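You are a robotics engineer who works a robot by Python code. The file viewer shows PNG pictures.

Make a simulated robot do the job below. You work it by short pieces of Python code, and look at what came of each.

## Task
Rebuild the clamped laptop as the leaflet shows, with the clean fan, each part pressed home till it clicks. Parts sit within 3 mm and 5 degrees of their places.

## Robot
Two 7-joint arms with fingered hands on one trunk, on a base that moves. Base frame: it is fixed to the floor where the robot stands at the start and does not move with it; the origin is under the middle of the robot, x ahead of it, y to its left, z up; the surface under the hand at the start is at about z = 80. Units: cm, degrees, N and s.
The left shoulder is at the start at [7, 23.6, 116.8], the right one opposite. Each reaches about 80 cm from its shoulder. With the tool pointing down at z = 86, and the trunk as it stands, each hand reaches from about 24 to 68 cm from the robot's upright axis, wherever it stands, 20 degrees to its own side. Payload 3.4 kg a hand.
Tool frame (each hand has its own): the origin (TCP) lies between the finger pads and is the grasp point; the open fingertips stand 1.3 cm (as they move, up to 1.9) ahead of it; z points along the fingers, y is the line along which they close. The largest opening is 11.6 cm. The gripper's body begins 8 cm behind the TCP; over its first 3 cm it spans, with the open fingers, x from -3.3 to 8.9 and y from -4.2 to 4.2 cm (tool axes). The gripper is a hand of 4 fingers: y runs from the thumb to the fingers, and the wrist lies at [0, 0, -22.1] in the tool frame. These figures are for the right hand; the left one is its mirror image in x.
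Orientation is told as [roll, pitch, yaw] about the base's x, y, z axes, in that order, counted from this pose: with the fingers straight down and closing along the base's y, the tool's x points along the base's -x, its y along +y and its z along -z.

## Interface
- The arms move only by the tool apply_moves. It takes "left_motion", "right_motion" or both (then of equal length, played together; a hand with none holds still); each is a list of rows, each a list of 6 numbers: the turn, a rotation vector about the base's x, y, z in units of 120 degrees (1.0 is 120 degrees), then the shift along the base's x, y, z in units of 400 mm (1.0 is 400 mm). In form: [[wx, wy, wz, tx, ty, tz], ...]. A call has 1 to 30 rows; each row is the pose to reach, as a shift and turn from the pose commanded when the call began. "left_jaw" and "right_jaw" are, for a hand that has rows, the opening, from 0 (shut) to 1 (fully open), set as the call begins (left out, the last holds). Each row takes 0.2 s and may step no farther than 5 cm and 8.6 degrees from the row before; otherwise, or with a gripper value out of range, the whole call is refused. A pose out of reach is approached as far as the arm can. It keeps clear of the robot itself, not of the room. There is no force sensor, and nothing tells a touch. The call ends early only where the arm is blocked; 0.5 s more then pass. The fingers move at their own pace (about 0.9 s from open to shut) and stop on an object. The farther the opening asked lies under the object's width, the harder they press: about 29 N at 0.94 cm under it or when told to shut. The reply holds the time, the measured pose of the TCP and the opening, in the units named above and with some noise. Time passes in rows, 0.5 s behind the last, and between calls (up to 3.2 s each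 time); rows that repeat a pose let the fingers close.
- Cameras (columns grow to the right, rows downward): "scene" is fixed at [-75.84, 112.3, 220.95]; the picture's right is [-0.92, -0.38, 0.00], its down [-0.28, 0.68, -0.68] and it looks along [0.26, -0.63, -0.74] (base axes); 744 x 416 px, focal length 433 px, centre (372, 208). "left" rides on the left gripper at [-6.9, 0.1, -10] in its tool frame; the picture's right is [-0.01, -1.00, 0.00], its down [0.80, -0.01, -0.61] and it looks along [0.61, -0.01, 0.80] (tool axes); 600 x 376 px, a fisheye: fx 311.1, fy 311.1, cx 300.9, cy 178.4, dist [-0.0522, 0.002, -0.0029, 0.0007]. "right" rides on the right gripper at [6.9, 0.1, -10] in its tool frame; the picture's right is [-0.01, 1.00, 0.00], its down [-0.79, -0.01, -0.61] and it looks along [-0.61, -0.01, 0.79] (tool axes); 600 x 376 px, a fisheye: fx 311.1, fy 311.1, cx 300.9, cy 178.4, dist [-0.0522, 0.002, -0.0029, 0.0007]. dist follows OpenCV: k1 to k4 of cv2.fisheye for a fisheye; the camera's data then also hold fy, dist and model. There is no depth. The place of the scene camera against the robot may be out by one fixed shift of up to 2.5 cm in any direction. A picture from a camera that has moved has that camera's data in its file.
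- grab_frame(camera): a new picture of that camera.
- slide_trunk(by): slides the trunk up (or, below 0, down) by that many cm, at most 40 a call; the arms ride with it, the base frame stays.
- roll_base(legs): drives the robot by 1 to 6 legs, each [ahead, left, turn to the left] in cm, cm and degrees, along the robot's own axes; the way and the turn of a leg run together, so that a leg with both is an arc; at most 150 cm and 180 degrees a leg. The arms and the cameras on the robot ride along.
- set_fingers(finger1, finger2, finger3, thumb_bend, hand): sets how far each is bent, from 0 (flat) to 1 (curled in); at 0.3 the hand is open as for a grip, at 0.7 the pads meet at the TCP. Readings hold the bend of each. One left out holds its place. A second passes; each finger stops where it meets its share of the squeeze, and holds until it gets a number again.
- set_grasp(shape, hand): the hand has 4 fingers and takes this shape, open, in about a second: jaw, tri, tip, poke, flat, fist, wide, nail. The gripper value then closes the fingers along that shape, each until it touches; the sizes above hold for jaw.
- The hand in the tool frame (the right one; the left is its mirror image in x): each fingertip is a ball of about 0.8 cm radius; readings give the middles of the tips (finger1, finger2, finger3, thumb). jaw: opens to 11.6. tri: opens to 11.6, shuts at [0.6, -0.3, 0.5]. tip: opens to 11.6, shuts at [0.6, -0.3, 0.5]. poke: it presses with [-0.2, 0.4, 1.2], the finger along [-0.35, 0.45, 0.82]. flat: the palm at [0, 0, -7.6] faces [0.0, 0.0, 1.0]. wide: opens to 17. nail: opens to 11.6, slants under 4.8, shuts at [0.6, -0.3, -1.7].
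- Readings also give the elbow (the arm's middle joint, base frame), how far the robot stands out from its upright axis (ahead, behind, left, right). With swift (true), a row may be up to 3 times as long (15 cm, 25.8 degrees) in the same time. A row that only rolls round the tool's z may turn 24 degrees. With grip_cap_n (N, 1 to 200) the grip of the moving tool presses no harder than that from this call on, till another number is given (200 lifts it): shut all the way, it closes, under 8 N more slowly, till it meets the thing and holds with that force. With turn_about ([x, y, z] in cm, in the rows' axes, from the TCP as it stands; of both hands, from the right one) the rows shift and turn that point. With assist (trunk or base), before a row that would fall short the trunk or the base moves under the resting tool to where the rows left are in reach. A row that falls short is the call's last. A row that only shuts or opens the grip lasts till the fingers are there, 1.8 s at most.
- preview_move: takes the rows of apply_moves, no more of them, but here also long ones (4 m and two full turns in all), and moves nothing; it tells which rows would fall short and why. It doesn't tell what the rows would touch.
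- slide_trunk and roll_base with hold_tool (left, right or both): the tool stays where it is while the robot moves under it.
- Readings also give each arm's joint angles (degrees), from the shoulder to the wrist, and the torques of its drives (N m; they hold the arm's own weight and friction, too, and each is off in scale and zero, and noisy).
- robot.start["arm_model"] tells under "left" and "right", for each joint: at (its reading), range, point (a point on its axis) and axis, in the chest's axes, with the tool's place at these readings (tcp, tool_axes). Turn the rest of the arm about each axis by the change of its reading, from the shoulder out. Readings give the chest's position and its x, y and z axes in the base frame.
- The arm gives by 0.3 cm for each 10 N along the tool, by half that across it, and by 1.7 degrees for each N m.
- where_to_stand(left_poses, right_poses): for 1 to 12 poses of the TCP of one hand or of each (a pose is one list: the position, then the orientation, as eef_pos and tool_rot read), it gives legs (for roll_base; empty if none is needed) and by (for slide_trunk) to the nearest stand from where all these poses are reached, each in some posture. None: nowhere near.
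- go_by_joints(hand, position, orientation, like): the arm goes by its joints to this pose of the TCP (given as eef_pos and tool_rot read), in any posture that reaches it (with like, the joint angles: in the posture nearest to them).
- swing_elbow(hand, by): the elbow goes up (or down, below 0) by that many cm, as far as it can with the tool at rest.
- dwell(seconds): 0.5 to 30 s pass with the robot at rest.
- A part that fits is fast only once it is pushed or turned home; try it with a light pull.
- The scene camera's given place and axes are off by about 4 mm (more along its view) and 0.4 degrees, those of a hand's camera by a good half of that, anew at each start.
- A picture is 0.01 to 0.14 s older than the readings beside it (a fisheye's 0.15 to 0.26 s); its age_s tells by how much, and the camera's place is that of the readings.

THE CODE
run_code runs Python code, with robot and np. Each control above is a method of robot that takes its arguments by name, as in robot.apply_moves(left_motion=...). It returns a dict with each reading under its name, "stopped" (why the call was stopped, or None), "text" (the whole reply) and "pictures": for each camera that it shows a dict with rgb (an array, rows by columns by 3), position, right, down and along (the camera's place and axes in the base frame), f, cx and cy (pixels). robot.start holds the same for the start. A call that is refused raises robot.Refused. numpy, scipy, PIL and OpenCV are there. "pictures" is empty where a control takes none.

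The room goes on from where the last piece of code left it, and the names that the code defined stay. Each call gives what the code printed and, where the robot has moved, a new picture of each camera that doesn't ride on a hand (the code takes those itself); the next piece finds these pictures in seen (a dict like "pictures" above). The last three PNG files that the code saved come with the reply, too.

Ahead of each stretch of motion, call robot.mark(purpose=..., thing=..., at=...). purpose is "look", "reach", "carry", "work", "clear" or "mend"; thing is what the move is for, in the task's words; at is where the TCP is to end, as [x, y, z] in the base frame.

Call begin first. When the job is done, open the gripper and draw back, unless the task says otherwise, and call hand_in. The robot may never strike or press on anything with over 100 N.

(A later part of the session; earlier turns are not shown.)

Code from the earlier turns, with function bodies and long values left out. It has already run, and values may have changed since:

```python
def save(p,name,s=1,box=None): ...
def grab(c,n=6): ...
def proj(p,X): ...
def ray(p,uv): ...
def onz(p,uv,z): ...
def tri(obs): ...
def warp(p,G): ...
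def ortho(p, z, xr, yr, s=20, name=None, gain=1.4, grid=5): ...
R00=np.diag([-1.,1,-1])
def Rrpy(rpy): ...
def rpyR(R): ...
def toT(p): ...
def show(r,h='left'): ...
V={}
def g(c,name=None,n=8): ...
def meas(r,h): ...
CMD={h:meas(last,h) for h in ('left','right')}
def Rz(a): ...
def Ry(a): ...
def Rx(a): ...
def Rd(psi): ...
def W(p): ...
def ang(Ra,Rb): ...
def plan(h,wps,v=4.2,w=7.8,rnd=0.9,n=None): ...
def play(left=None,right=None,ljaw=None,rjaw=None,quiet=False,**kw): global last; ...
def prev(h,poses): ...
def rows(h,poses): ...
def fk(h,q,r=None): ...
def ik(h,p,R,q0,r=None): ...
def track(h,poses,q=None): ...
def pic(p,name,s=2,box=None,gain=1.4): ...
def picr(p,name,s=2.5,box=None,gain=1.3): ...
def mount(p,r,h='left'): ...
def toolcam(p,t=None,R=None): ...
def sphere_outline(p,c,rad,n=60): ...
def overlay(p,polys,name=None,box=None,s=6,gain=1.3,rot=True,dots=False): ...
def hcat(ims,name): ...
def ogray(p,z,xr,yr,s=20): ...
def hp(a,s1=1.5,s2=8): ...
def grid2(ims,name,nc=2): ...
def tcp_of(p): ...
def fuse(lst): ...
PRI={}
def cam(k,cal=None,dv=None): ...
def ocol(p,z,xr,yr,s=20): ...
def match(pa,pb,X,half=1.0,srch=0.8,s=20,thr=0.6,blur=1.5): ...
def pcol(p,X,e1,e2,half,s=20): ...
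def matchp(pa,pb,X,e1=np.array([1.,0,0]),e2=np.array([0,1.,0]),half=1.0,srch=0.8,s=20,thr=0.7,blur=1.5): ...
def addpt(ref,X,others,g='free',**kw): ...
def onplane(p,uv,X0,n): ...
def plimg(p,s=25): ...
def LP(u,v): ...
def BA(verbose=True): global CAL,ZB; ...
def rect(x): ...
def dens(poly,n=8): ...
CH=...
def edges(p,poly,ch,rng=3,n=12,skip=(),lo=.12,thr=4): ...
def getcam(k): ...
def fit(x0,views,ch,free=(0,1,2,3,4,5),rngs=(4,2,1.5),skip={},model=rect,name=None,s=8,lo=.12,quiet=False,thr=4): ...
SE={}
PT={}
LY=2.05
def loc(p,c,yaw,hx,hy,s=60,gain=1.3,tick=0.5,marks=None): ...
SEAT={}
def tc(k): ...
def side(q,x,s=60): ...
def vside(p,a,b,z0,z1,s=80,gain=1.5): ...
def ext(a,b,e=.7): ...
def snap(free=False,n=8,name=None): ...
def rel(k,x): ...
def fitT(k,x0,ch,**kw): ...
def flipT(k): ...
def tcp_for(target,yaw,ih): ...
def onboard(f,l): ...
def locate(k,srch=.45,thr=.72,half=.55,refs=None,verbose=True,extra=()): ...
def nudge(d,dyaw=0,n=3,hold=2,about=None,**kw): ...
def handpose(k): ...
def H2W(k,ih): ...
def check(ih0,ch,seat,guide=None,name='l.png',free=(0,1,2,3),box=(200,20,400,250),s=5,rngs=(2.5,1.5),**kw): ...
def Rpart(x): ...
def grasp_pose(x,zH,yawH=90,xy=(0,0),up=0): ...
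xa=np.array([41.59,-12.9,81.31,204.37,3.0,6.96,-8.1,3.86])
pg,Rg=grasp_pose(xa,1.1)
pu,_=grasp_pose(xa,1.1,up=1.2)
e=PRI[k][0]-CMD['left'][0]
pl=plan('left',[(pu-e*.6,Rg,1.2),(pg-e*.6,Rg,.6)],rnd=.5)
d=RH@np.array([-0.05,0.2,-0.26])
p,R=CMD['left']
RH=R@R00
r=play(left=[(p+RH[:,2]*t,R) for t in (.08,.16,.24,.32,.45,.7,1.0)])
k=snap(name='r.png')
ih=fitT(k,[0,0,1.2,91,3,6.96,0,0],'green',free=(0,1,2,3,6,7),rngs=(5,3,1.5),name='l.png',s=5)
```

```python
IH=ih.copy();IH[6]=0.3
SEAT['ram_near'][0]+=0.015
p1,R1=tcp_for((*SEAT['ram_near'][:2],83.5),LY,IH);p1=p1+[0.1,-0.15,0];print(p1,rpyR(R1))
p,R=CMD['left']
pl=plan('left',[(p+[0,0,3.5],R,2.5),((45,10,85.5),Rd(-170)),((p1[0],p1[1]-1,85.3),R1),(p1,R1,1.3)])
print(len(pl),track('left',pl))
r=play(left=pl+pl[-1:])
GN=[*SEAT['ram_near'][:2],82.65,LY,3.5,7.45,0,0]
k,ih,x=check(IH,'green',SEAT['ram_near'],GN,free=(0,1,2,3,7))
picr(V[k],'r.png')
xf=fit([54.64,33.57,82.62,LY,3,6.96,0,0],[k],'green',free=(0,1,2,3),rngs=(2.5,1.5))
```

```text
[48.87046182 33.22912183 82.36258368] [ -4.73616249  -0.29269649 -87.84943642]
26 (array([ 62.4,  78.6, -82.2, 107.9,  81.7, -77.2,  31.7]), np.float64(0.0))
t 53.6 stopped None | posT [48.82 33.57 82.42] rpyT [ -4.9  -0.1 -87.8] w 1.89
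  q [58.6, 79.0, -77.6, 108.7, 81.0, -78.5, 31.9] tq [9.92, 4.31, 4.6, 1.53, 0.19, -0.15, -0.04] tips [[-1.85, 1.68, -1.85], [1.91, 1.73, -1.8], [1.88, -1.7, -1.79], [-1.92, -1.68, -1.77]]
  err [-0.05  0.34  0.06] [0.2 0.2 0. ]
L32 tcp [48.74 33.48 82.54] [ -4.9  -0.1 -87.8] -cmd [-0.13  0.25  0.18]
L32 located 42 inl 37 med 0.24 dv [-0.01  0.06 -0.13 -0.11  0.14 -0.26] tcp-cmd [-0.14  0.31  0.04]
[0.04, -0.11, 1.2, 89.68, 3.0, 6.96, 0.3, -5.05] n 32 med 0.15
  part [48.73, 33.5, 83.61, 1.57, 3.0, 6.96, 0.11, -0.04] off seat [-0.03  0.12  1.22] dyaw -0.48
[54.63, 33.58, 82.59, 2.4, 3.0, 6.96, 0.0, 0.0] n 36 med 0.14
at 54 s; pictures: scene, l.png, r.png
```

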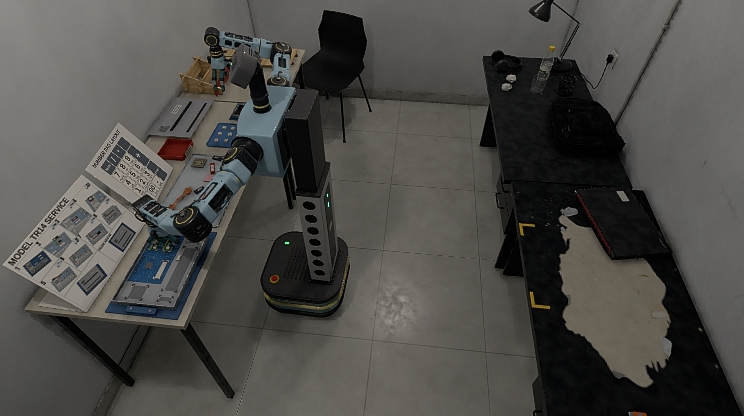

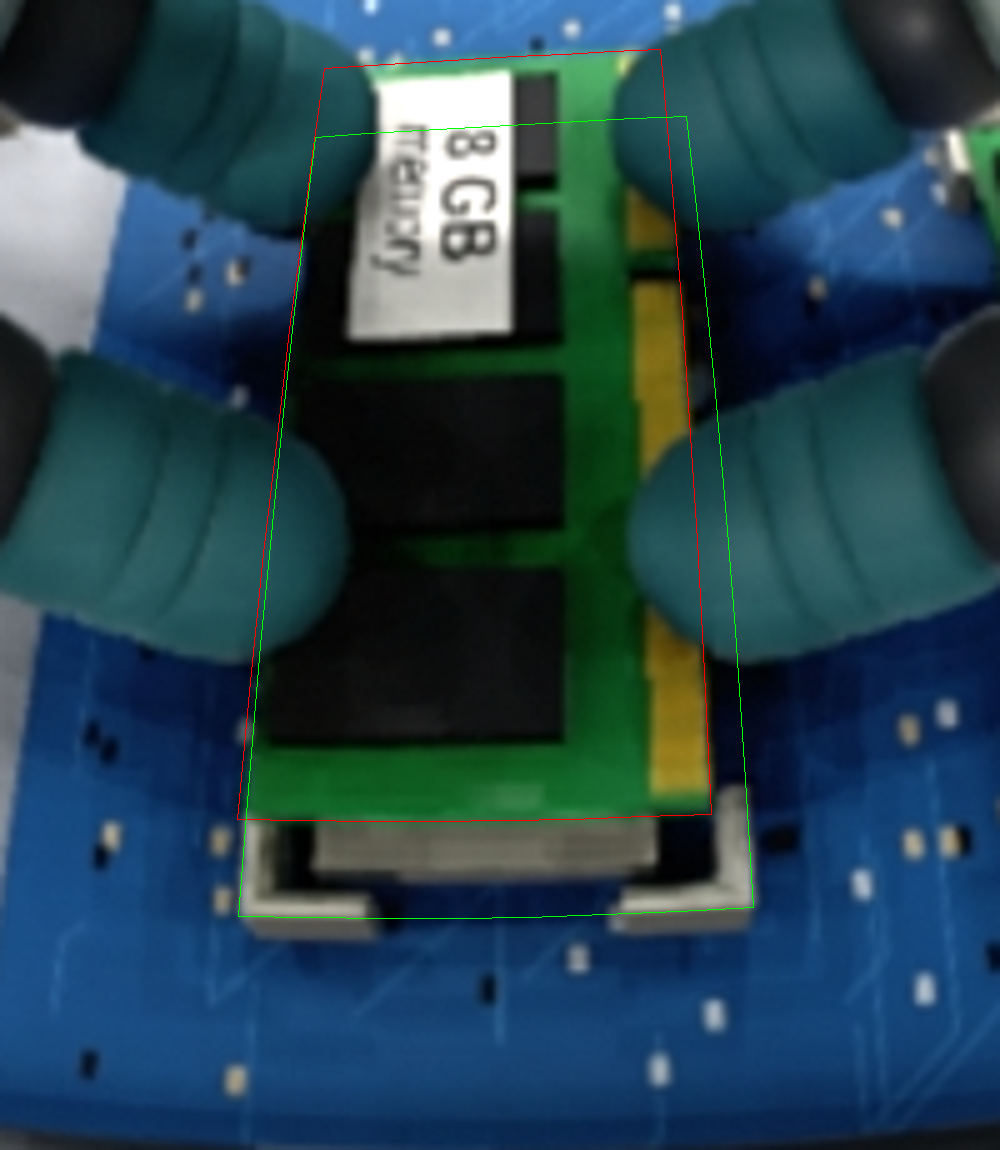

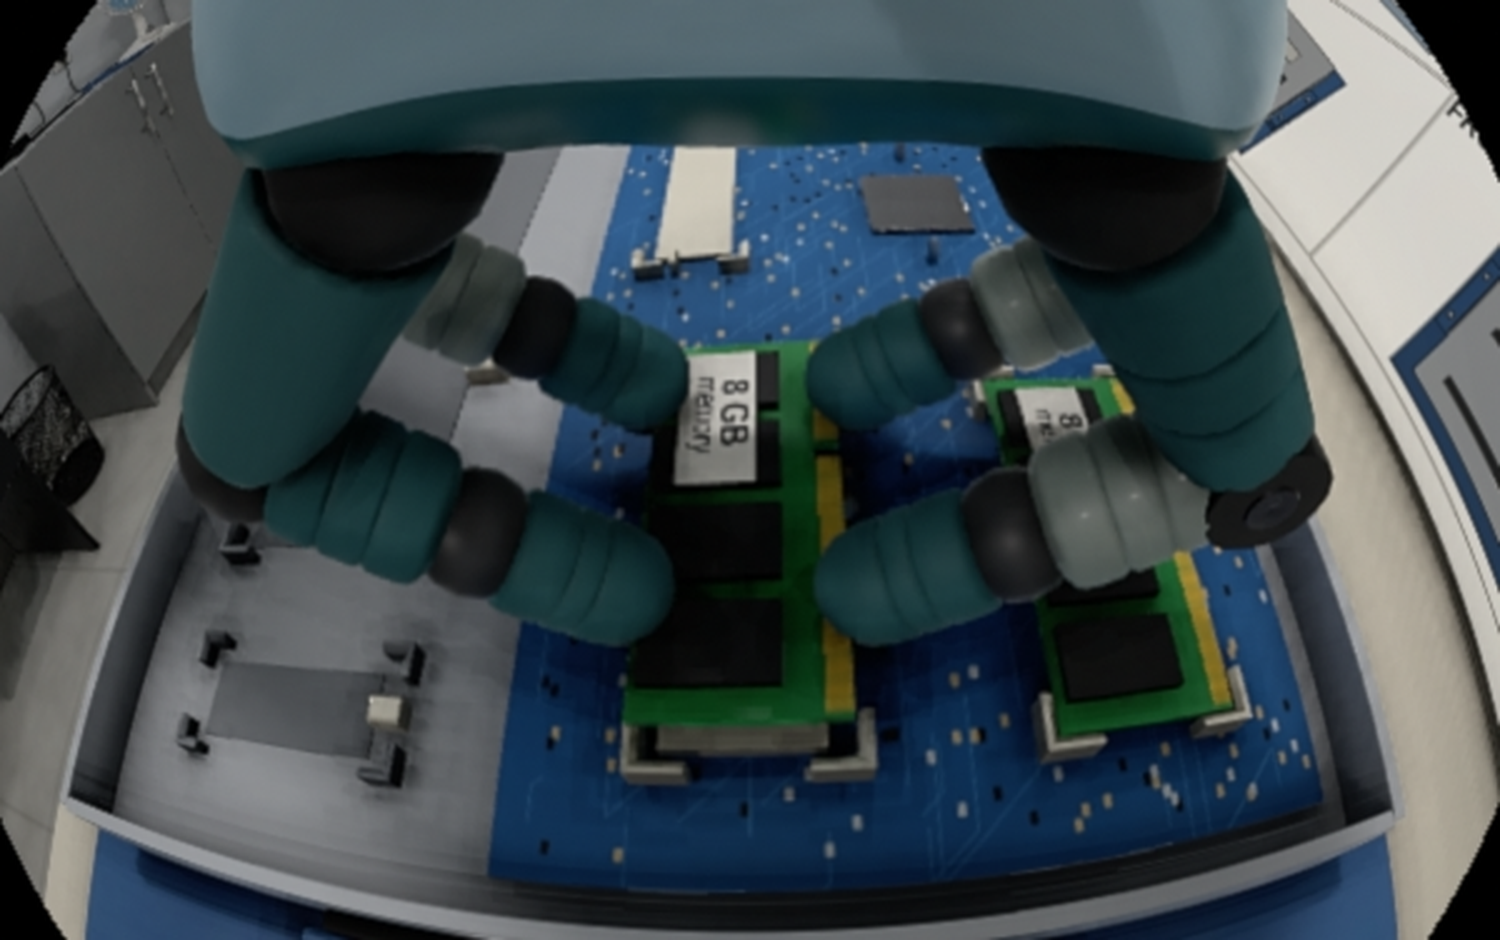

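```python
r=nudge([0.02,-0.09,-0.65],0.6,3,1)
k,ih,x=check(ih,'green',SEAT['ram_near'],GN,free=(0,1,2,3,7))
```

```text
t 55.0 stopped None | posT [48.89 33.17 81.77] rpyT [ -4.9  -0.1 -87.2] w 1.89
  q [58.0, 78.0, -77.9, 108.0, 80.4, -77.8, 32.9] tq [9.7, 2.77, 4.03, 2.68, 0.34, 0.29, 0.05] tips [[-1.85, 1.68, -1.85], [1.91, 1.73, -1.8], [1.88, -1.7, -1.79], [-1.92, -1.68, -1.77]]
  err [-0.    0.03  0.06] [0.2 0.2 0. ]
L33 tcp [48.91 33.1  81.77] [ -4.9  -0.1 -87.2] -cmd [ 0.02 -0.04  0.06]
L33 located 44 inl 40 med 0.23 dv [-0.08  0.21 -0.03 -0.15  0.13  0.11] tcp-cmd [-0.07  0.17  0.03]
[0.05, -0.11, 1.21, 90.12, 3.0, 6.96, 0.3, -3.54] n 30 med 0.15
  part [48.82, 33.26, 82.96, 2.98, 3.0, 6.96, 0.09, 1.52] off seat [ 0.06 -0.12  0.57] dyaw 0.93
at 55 s; pictures: scene, l.png
```

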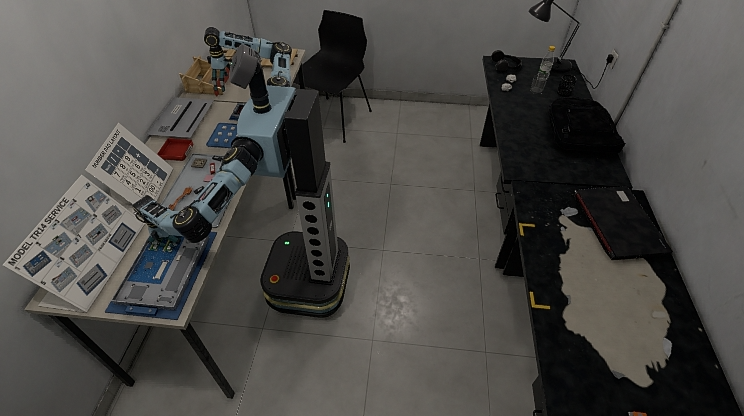

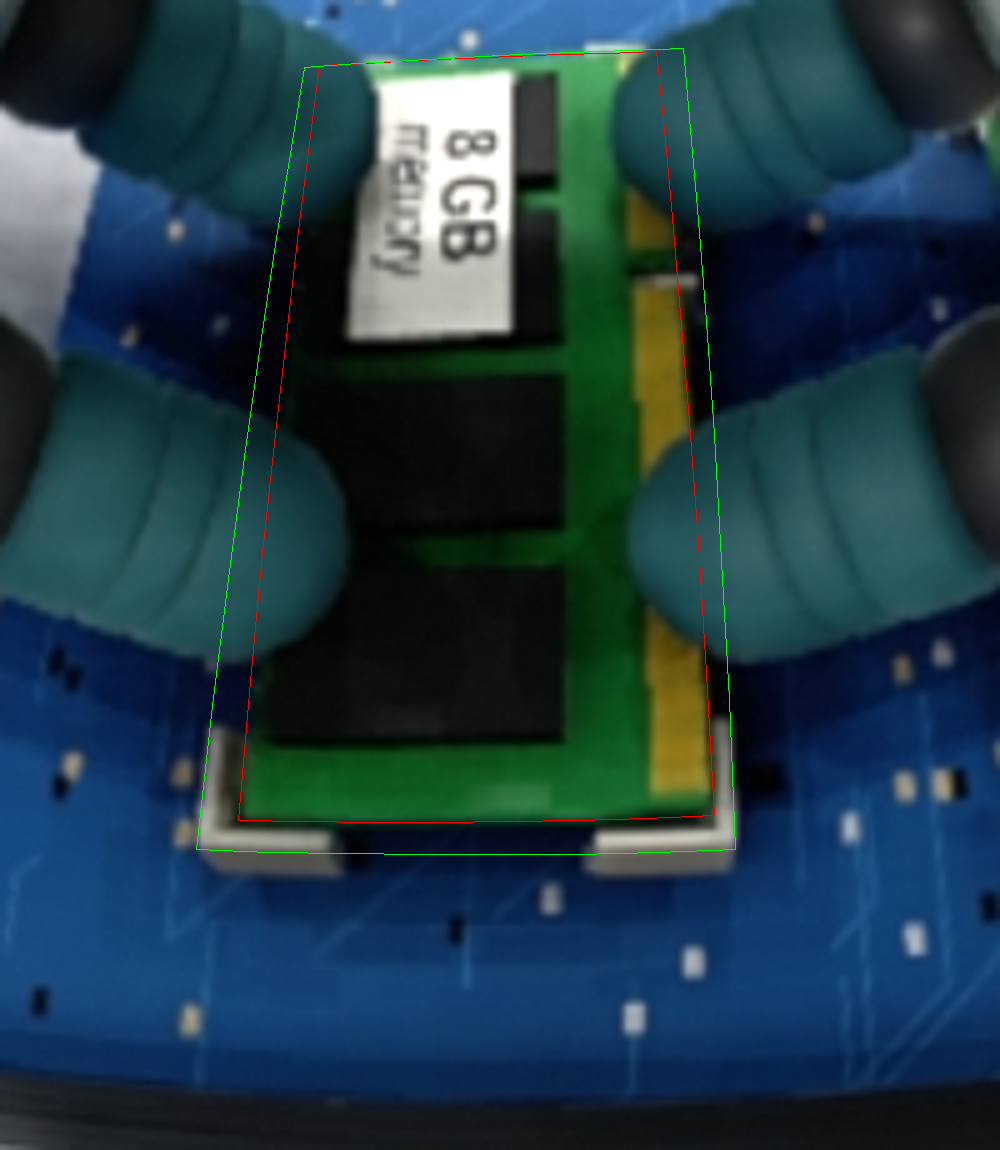

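```python
p,R=CMD['left'];R2=Rz(-.3)@R
r=play(left=[(p+d,R2) for d in np.array([[-.04,.1,0],[-.04,.11,-.12],[-.04,.11,-.3],[-.04,.11,-.42],[-.04,.11,-.42]])])
k,ih,x=check(ih,'green',SEAT['ram_near'],GN,free=(0,1,2,3,7))
```

```text
t 56.3 stopped None | posT [48.91 33.29 81.52] rpyT [ -4.8  -0.3 -87.6] w 1.9
  q [63.5, 78.3, -84.2, 107.9, 81.3, -76.3, 32.4] tq [8.61, 2.81, 3.16, 1.59, 0.25, 0.38, -0.28] tips [[-1.85, 1.68, -1.85], [1.91, 1.73, -1.8], [1.88, -1.7, -1.79], [-1.92, -1.68, -1.77]]
  err [0.06 0.04 0.23] [-0.   0.1 -0.1]
L34 tcp [48.74 33.3  81.47] [ -4.8  -0.3 -87.6] -cmd [-0.11  0.05  0.18]
L34 located 47 inl 42 med 0.24 dv [ 0.02  0.04 -0.01 -0.03  0.11  0.49] tcp-cmd [-0.09  0.09  0.17]
[0.02, -0.1, 1.17, 89.95, 3.0, 6.96, 0.3, -4.4] n 29 med 0.11
  part [48.76, 33.33, 82.64, 2.78, 3.0, 6.96, -0.06, 0.47] off seat [-0.   -0.05  0.25] dyaw 0.73
at 56 s; pictures: scene, l.png
```

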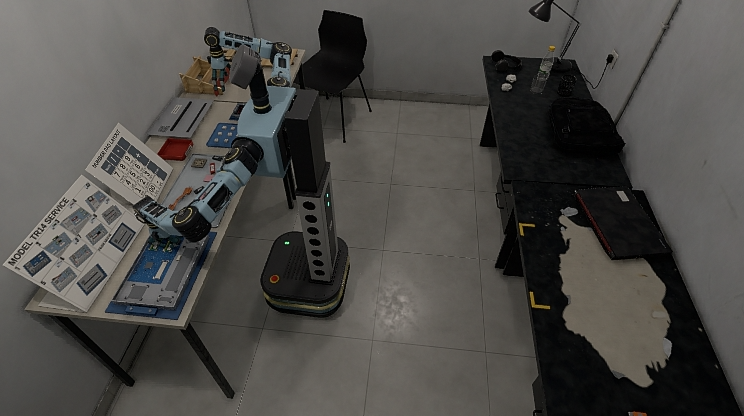

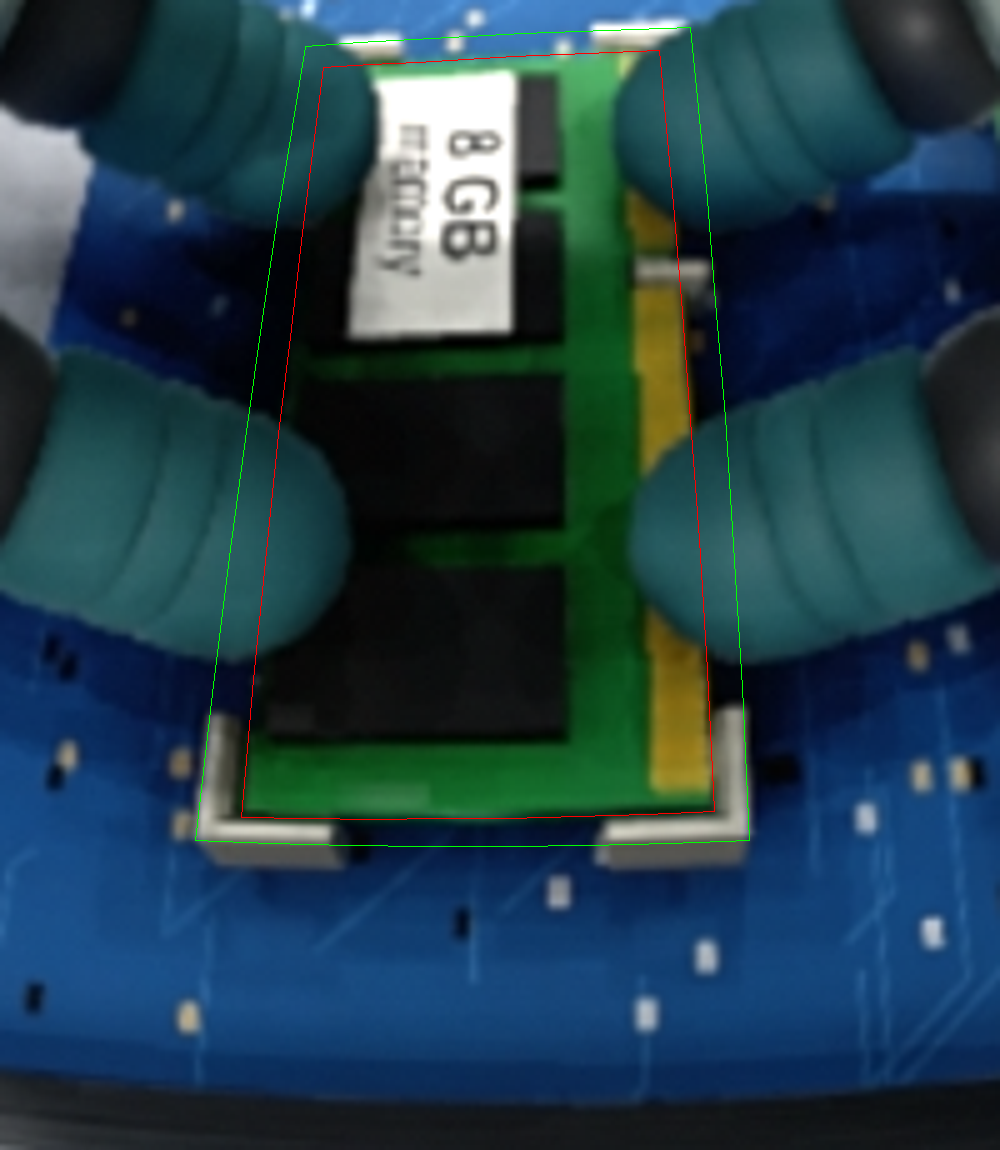

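```python
robot.mark(purpose='work',thing='second memory module',at=W((*SEAT['ram_near'][:2],81.3)))
p,R=CMD['left']
r=play(left=[(p+[0,0,z],R) for z in (-.25,-.5,-.65,-.65)])
k,ih,x=check(ih,'green',SEAT['ram_near'],GN,free=(0,1,2,3,7),name='r.png')
p,R=CMD['left'];print(p)
r=play(left=[(p+[0,0,z],R) for z in (.4,.75,.95,.95)])
k=snap();locate(k)
x=fit([48.76,33.35,82.62,2.5,3,6.96,0,0],[k],'green',free=(0,1,2,3),rngs=(3,1.5))
overlay(cam(k),[dens(rect(x)),dens(rect(GN))],'l.png',box=(200,20,400,250),s=5,gain=2)
```

```text
t 57.2 stopped None | posT [48.77 33.42 81.35] rpyT [ -4.6  -0.2 -87.5] w 2.09
  q [63.2, 78.1, -84.2, 107.4, 81.2, -75.9, 32.2] tq [3.35, 1.19, 0.7, 1.78, 0.46, 1.0, -0.14] tips [[-1.93, 1.79, -1.92], [1.92, 1.72, -1.89], [1.93, -1.72, -1.94], [-1.88, -1.71, -1.92]]
  err [-0.08  0.17  0.71] [ 0.1 -0.1  0.1]
L35 tcp [48.8  33.25 81.4 ] [ -4.6  -0.3 -87.6] -cmd [-0.05  0.    0.75]
L35 located 45 inl 42 med 0.26 dv [-0.03  0.08 -0.01 -0.15  0.03  0.15] tcp-cmd [-0.08  0.09  0.74]
[0.0, -0.11, 1.24, 90.01, 3.0, 6.96, 0.3, -3.97] n 29 med 0.19
  part [48.76, 33.34, 82.63, 2.57, 3.0, 6.96, -0.14, 0.65] off seat [-0.   -0.04  0.24] dyaw 0.52
[48.85046182 33.24912183 80.64258368]
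t 58.1 stopped None | posT [48.76 33.29 81.47] rpyT [ -4.9  -0.3 -87.5] w 1.92
  q [63.3, 78.5, -83.9, 108.1, 81.4, -76.5, 32.5] tq [12.73, 3.78, 5.14, 1.92, 0.07, 0.11, -0.02] tips [[-1.87, 1.63, -1.76], [1.87, 1.75, -1.78], [1.88, -1.65, -1.83], [-1.96, -1.67, -1.76]]
  err [-0.09  0.04 -0.12] [-0.   0.2  0. ]
L36 tcp [48.84 33.27 81.56] [ -4.9  -0.3 -87.6] -cmd [-0.01  0.02 -0.03]
L36 located 45 inl 41 med 0.23 dv [-0.07  0.07 -0.12 -0.2   0.08  0.11] tcp-cmd [-0.08  0.09 -0.16]
[48.75, 33.37, 82.6, 2.74, 3.0, 6.96, 0.0, 0.0] n 29 med 0.23
at 58 s; pictures: scene, r.png, l.png
```

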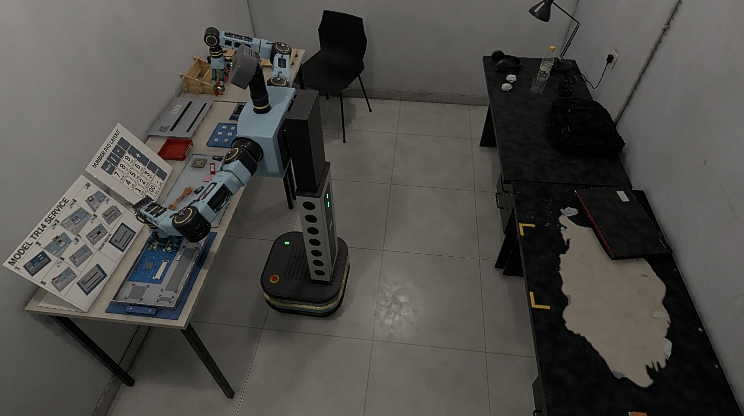

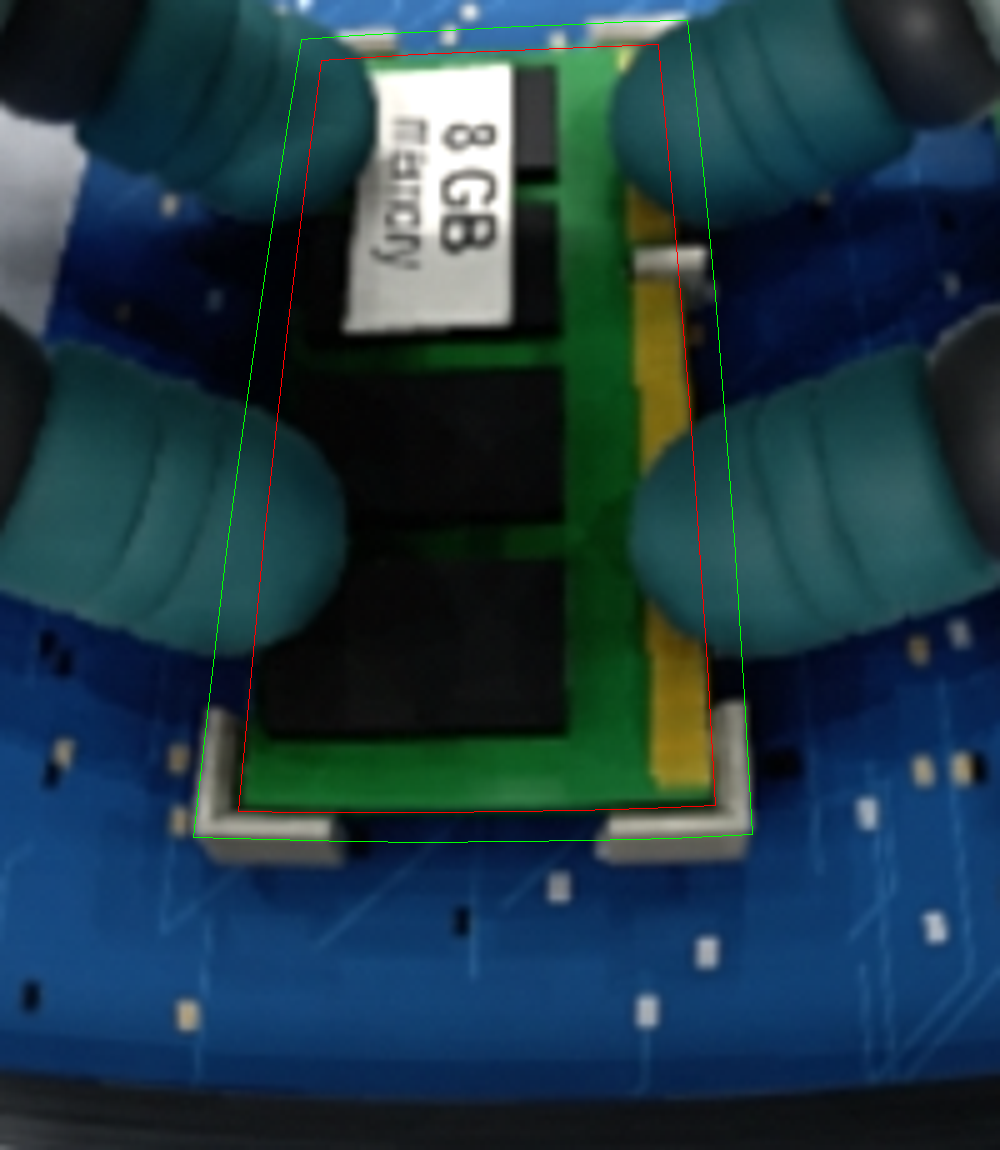

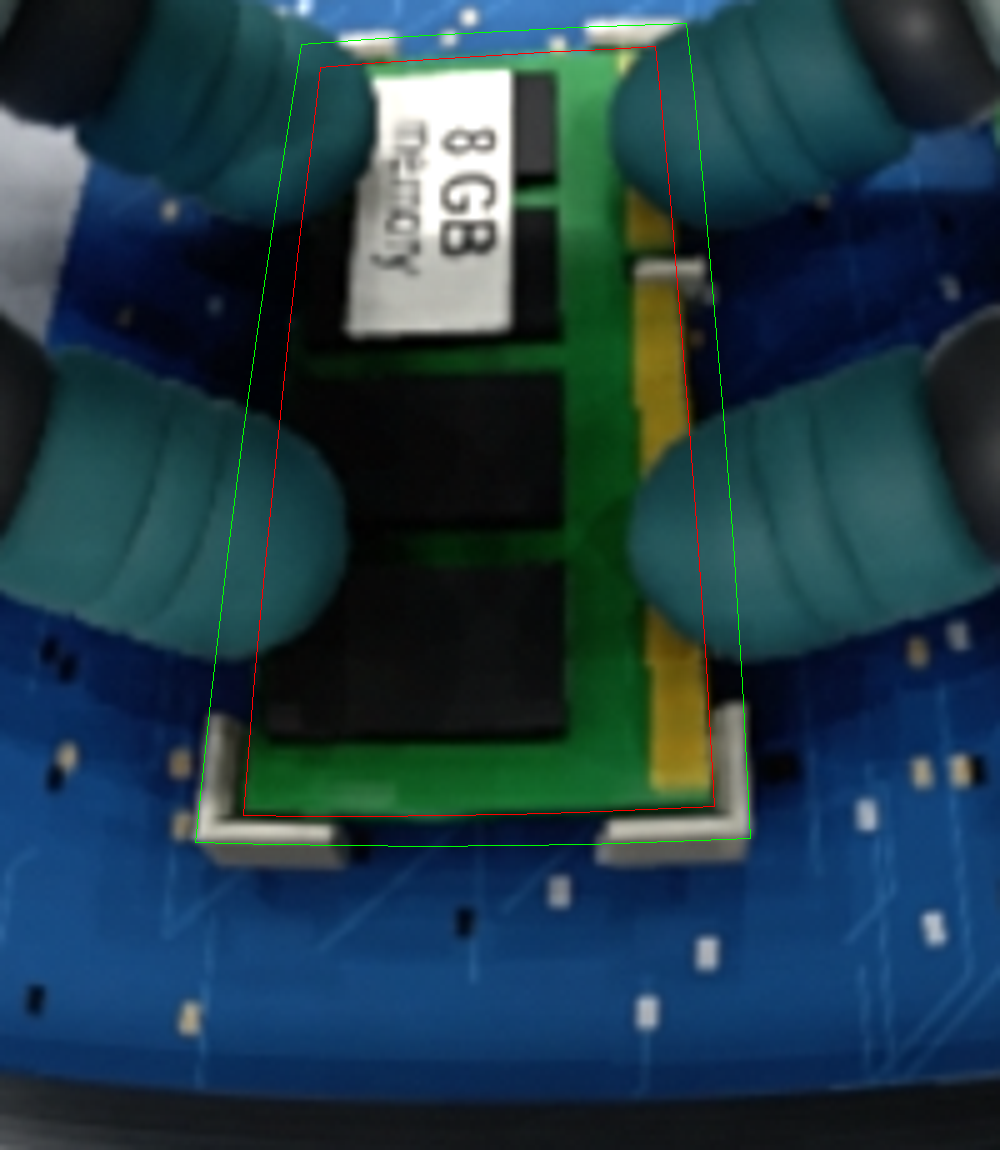

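```python
CH['redness']=lambda a:a[...,0]-a[...,1]
x=fit([51,-13.2,81.3,24,2.1,6.9,0,0],['L5','L1'],'redness',name='l.png',s=7,rngs=(5,3,1.5))
PT['ssd']=x
grid2([loc(k_,(x[0],x[1],z),x[3],2.2,5.5,65) for z in (x[2],80.68) for k_ in ('L5','L1')],'r.png')
c=SE['ssd'][:2]
grid2([loc(k_,(*c,z),LY,2,4.8,75) for z in (82.4,82.55) for k_ in ('L4','L2','L32','L1')],'s.png',2)
```

```text
[50.98, -13.3, 81.15, 24.68, 2.26, 6.88, 0.0, 0.0] n 96 med 0.1
at 58 s; pictures: l.png, r.png, s.png
```

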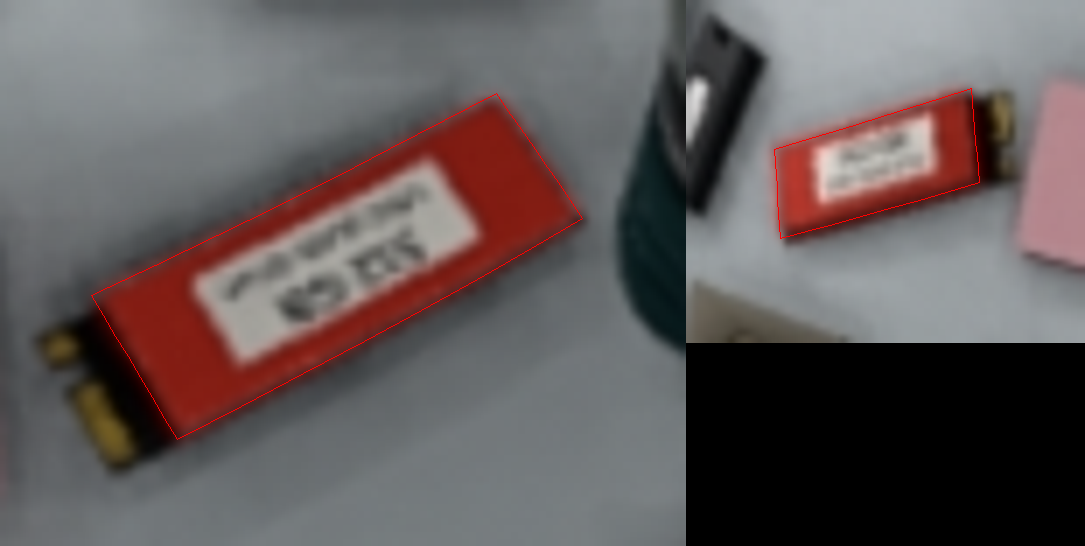

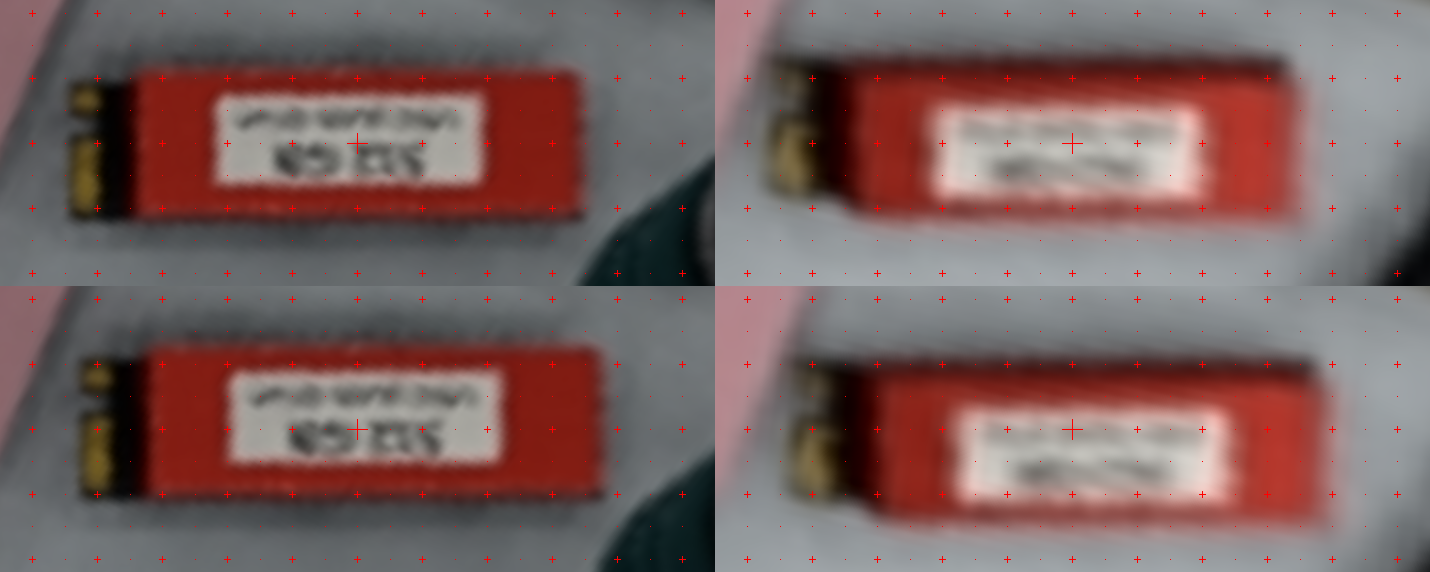

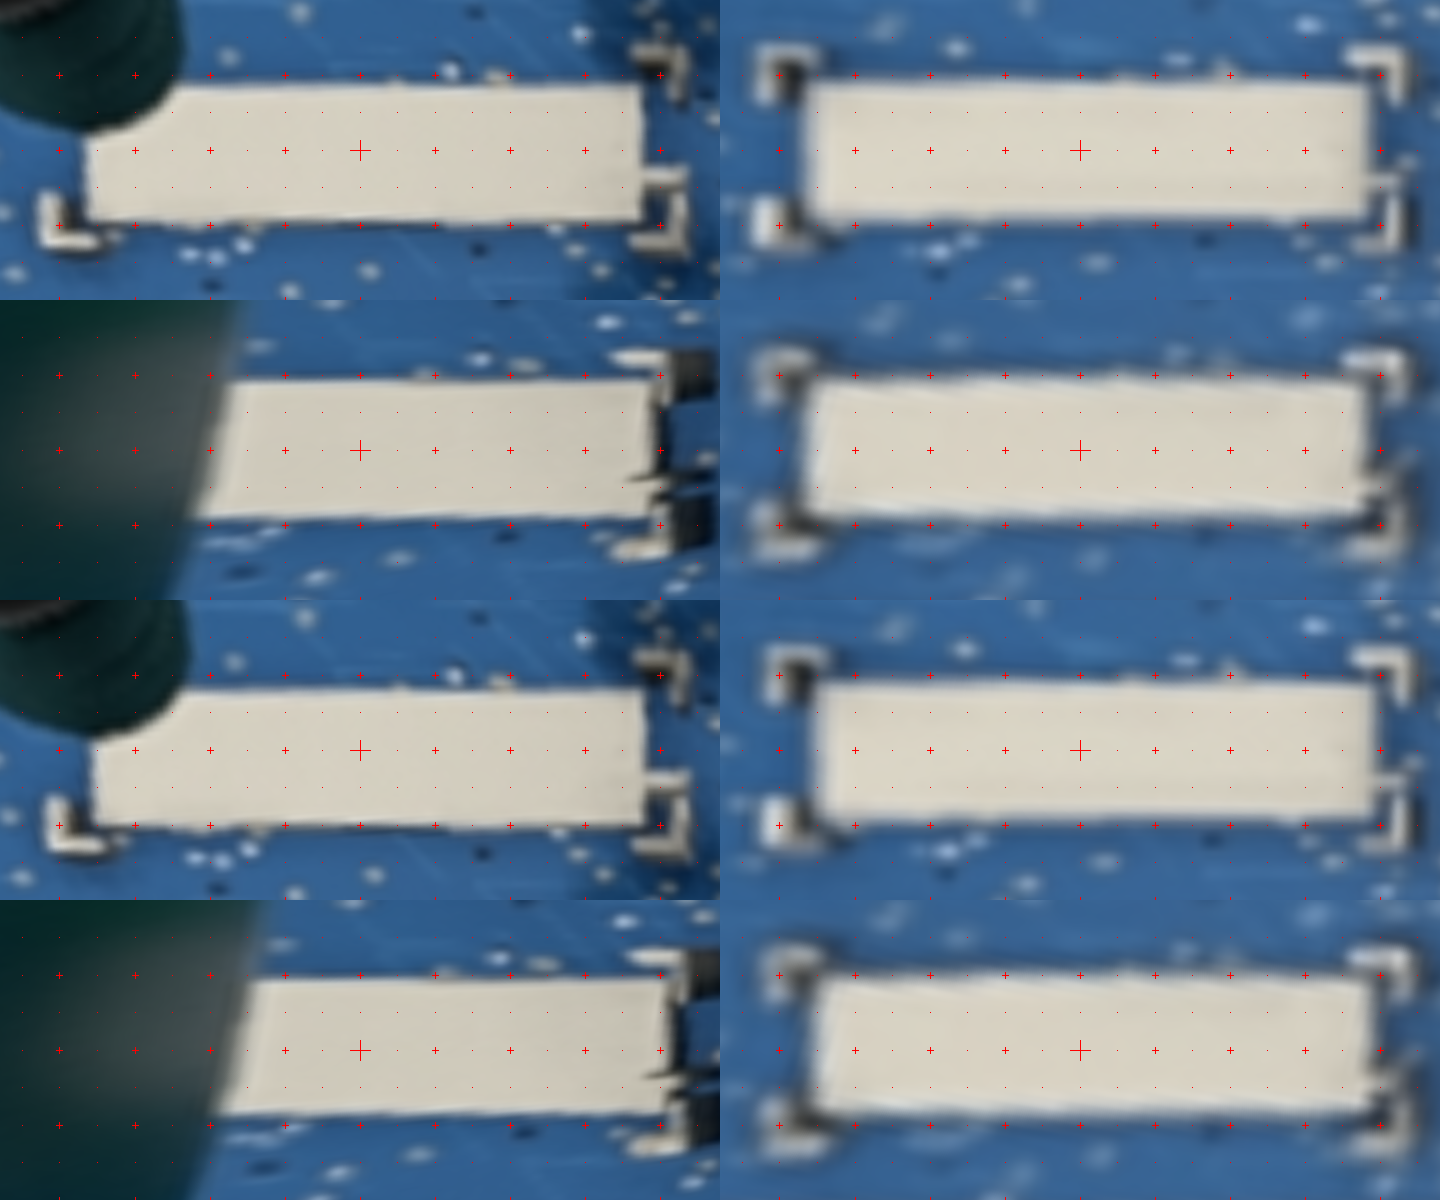

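```python
SEAT['ssd']=np.r_[SE['ssd'][:2]-0.1*Rz(LY)[:2,1]+0.01*Rz(LY)[:2,0],82.28]
xs=np.array([50.98,-13.3,81.33,204.68,2.2,6.8,0,0])
c=xs[:3]-0.27*Rz(xs[3])[:,1]
pg=np.array([c[0],c[1],79.65]);Rg=Rd(xs[3]-90)
p,R=CMD['left']
robot.mark(purpose='clear',thing='second memory module',at=W(p+[0,0,3]))
r=play(left=[(p+[0,0,-.1],R)],ljaw=3.4/11.6,quiet=True)
robot.mark(purpose='reach',thing='SSD',at=W(pg))
p,R=CMD['left']
pl=plan('left',[(p+[0,0,4],R,2.5),((49,8,87),Rd(-170)),(pg+[0,0,4.8],Rg),(pg+[0,0,3.2],Rg,1.5)])
print(len(pl),track('left',pl))
r=play(left=pl+pl[-1:])
k=snap(name='r.png')
x=fit(xs,[k],'redness',free=(0,1,3,4,5),rngs=(5,3,1.5),name='l.png',s=6)
loc(k,(x[0],x[1],80.68),x[3],2.2,5.5,120).save('s.png')
```

```text
25 (array([ 74.2,  -1.5, -93.7,  77.6,  75.2, -83.5, -75.2]), np.float64(0.0))
t 65.0 stopped None | posT [ 50.8  -13.    82.97] rpyT [-1.000e-01  0.000e+00  1.148e+02] w 3.36
  q [73.0, -0.6, -92.3, 79.6, 73.3, -84.8, -74.2] tq [16.45, -0.99, 3.96, 2.47, 0.04, -0.07, 0.02] tips [[-1.98, 2.41, -1.74], [1.87, 2.35, -1.73], [1.89, -2.57, -1.72], [-1.9, -2.47, -1.7]]
  err [-0.06  0.06  0.12] [ 0.  -0.1  0.1]
L37 tcp [ 50.75 -13.05  82.99] [ -0.   -0.  114.8] -cmd [-0.11  0.01  0.14]
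[50.92, -13.17, 81.33, 204.81, 2.18, 6.75, 0.0, 0.0] n 48 med 0.1
at 65 s; pictures: scene, r.png, l.png, s.png
```

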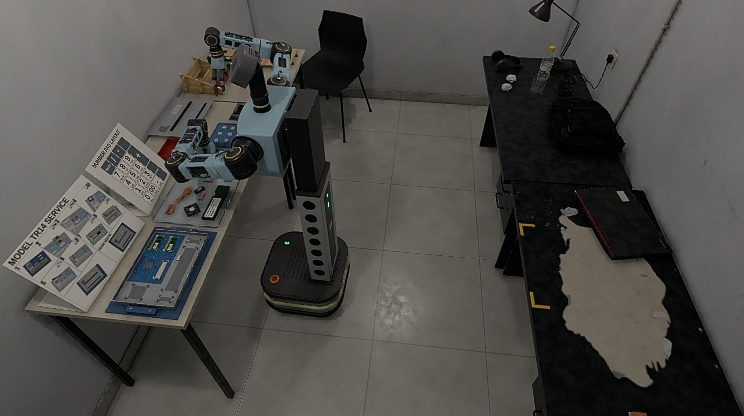

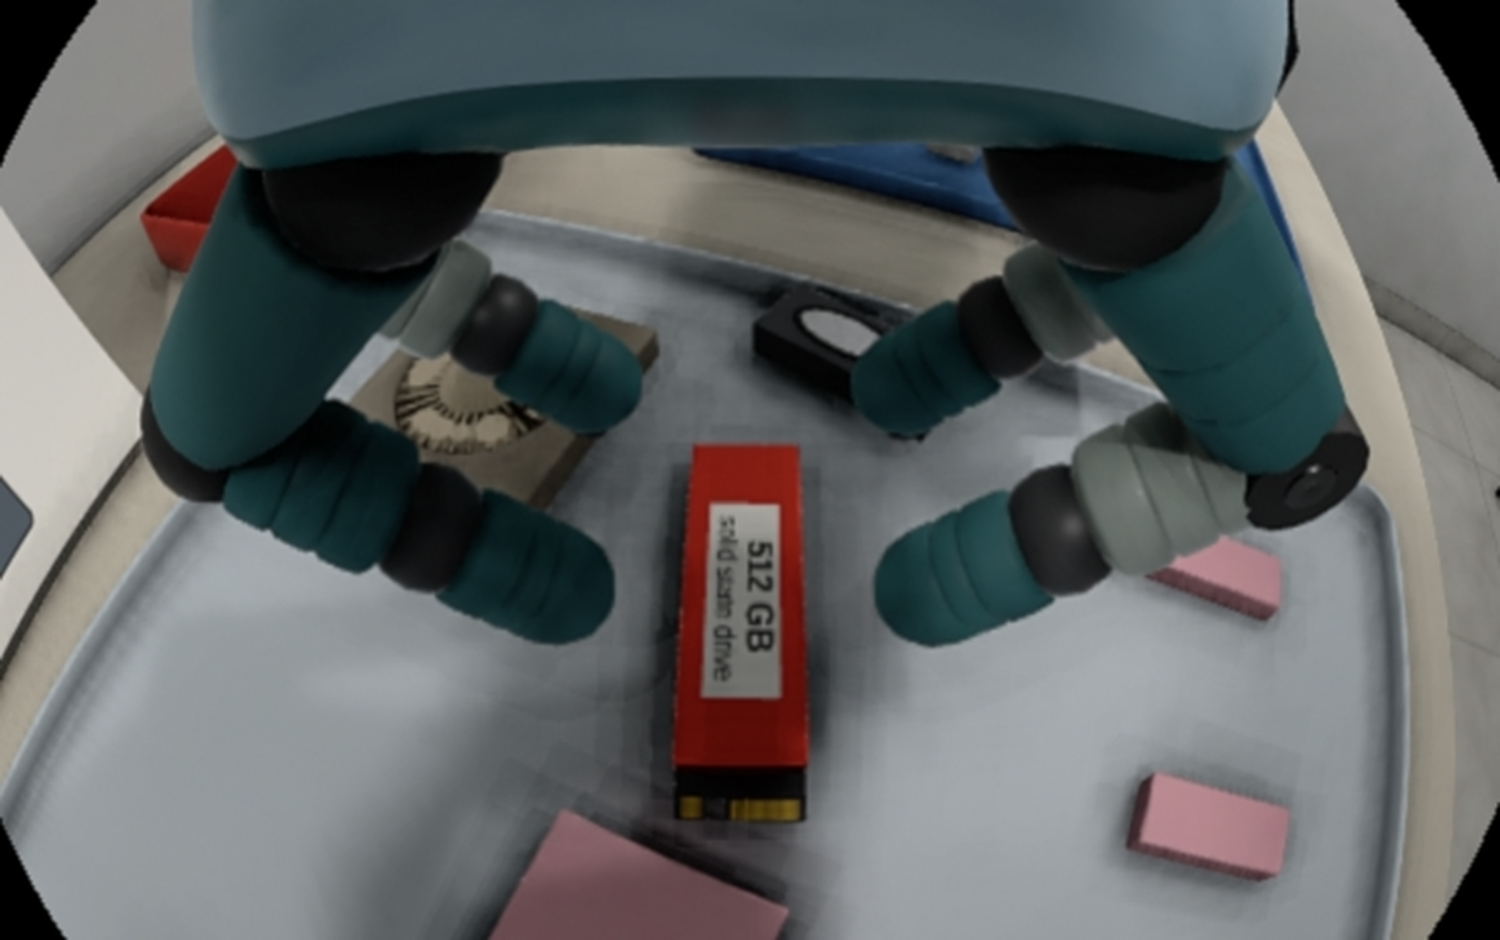

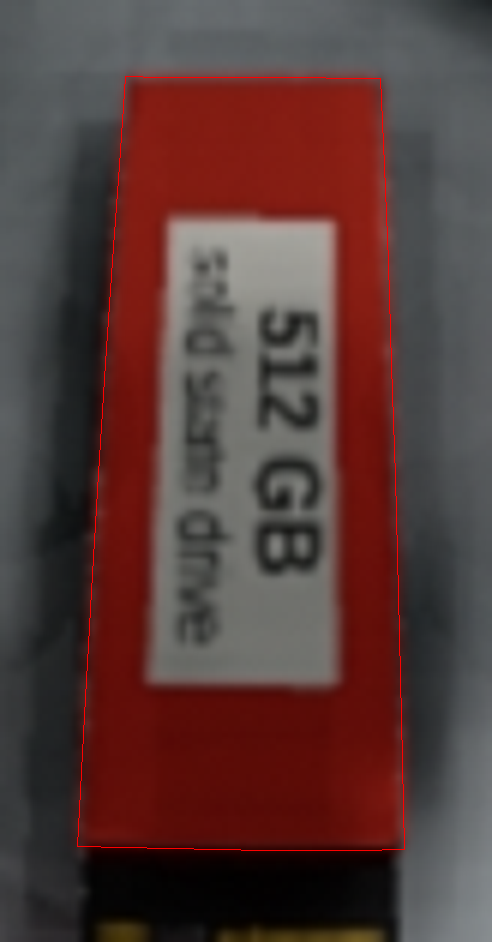

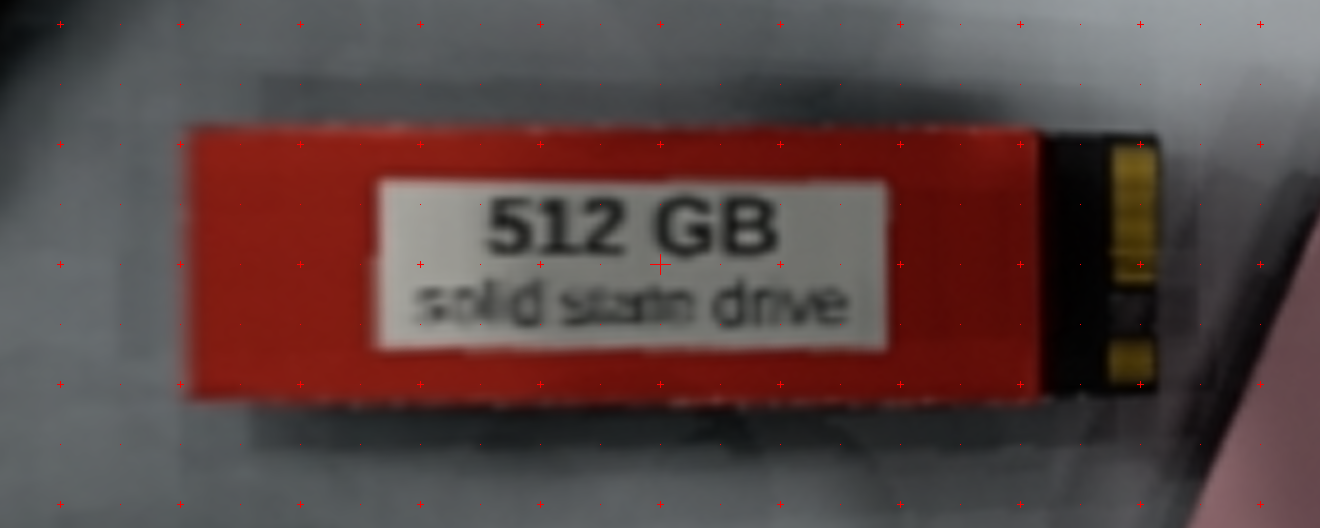

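```python
c=x[:3]-0.17*Rz(x[3])[:,1];e=PRI[k][0]-CMD['left'][0]
pg=np.array([c[0]-e[0]*.6,c[1]-e[1]*.6,79.5]);Rg=Rd(x[3]-90)
pl=plan('left',[(pg+[0,0,1],Rg,1.5),(pg,Rg,.6)],rnd=.5)
r=play(left=pl)
r=play(left=[(pg+[0,0,-.05],Rg)]*4,ljaw=0,grip_cap_n=15);print(r['left_bend'])
k=snap(name='r.png')
ih=fitT(k,[-0.17,0,1.65,90,2.2,6.8,0,0],'redness',free=(0,1,2,3),rngs=(5,3,1.5),name='l.png',s=5)
```

```text
t 66.5 stopped None | posT [ 50.94 -12.82  79.62] rpyT [-2.000e-01  1.000e-01  1.148e+02] w 3.27
  q [70.6, -1.5, -95.5, 76.0, 71.8, -80.7, -75.4] tq [14.52, -1.1, 3.23, 1.84, 0.1, -0.04, -0.04] tips [[-1.98, 2.41, -1.74], [1.87, 2.35, -1.73], [1.91, -2.35, -1.73], [-1.9, -2.47, -1.7]]
  err [0.02 0.2  0.12] [-0.  -0.2 -0. ]
t 67.9 stopped None | posT [ 50.91 -12.82  79.61] rpyT [-1.000e-01  0.000e+00  1.148e+02] w 1.8
  q [70.5, -1.6, -95.5, 75.9, 71.9, -80.8, -75.4] tq [14.84, -1.7, 2.96, 1.7, 0.0, -0.09, -0.11] tips [[-1.88, 1.55, -1.88], [1.86, 1.44, -1.88], [1.89, -1.63, -1.88], [-1.9, -1.52, -1.9]]
  err [-0.01  0.2   0.16] [ 0.  -0.1 -0. ]
[0.71, 0.71, 0.71, 0.48]
L38 tcp [ 50.88 -12.88  79.61] [-1.000e-01  0.000e+00  1.149e+02] -cmd [-0.04  0.14  0.16]
[-0.33, -0.03, 1.66, 90.52, 2.2, 6.8, 0.0, 0.0] n 34 med 0.09
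at 68 s; pictures: scene, r.png, l.png
```

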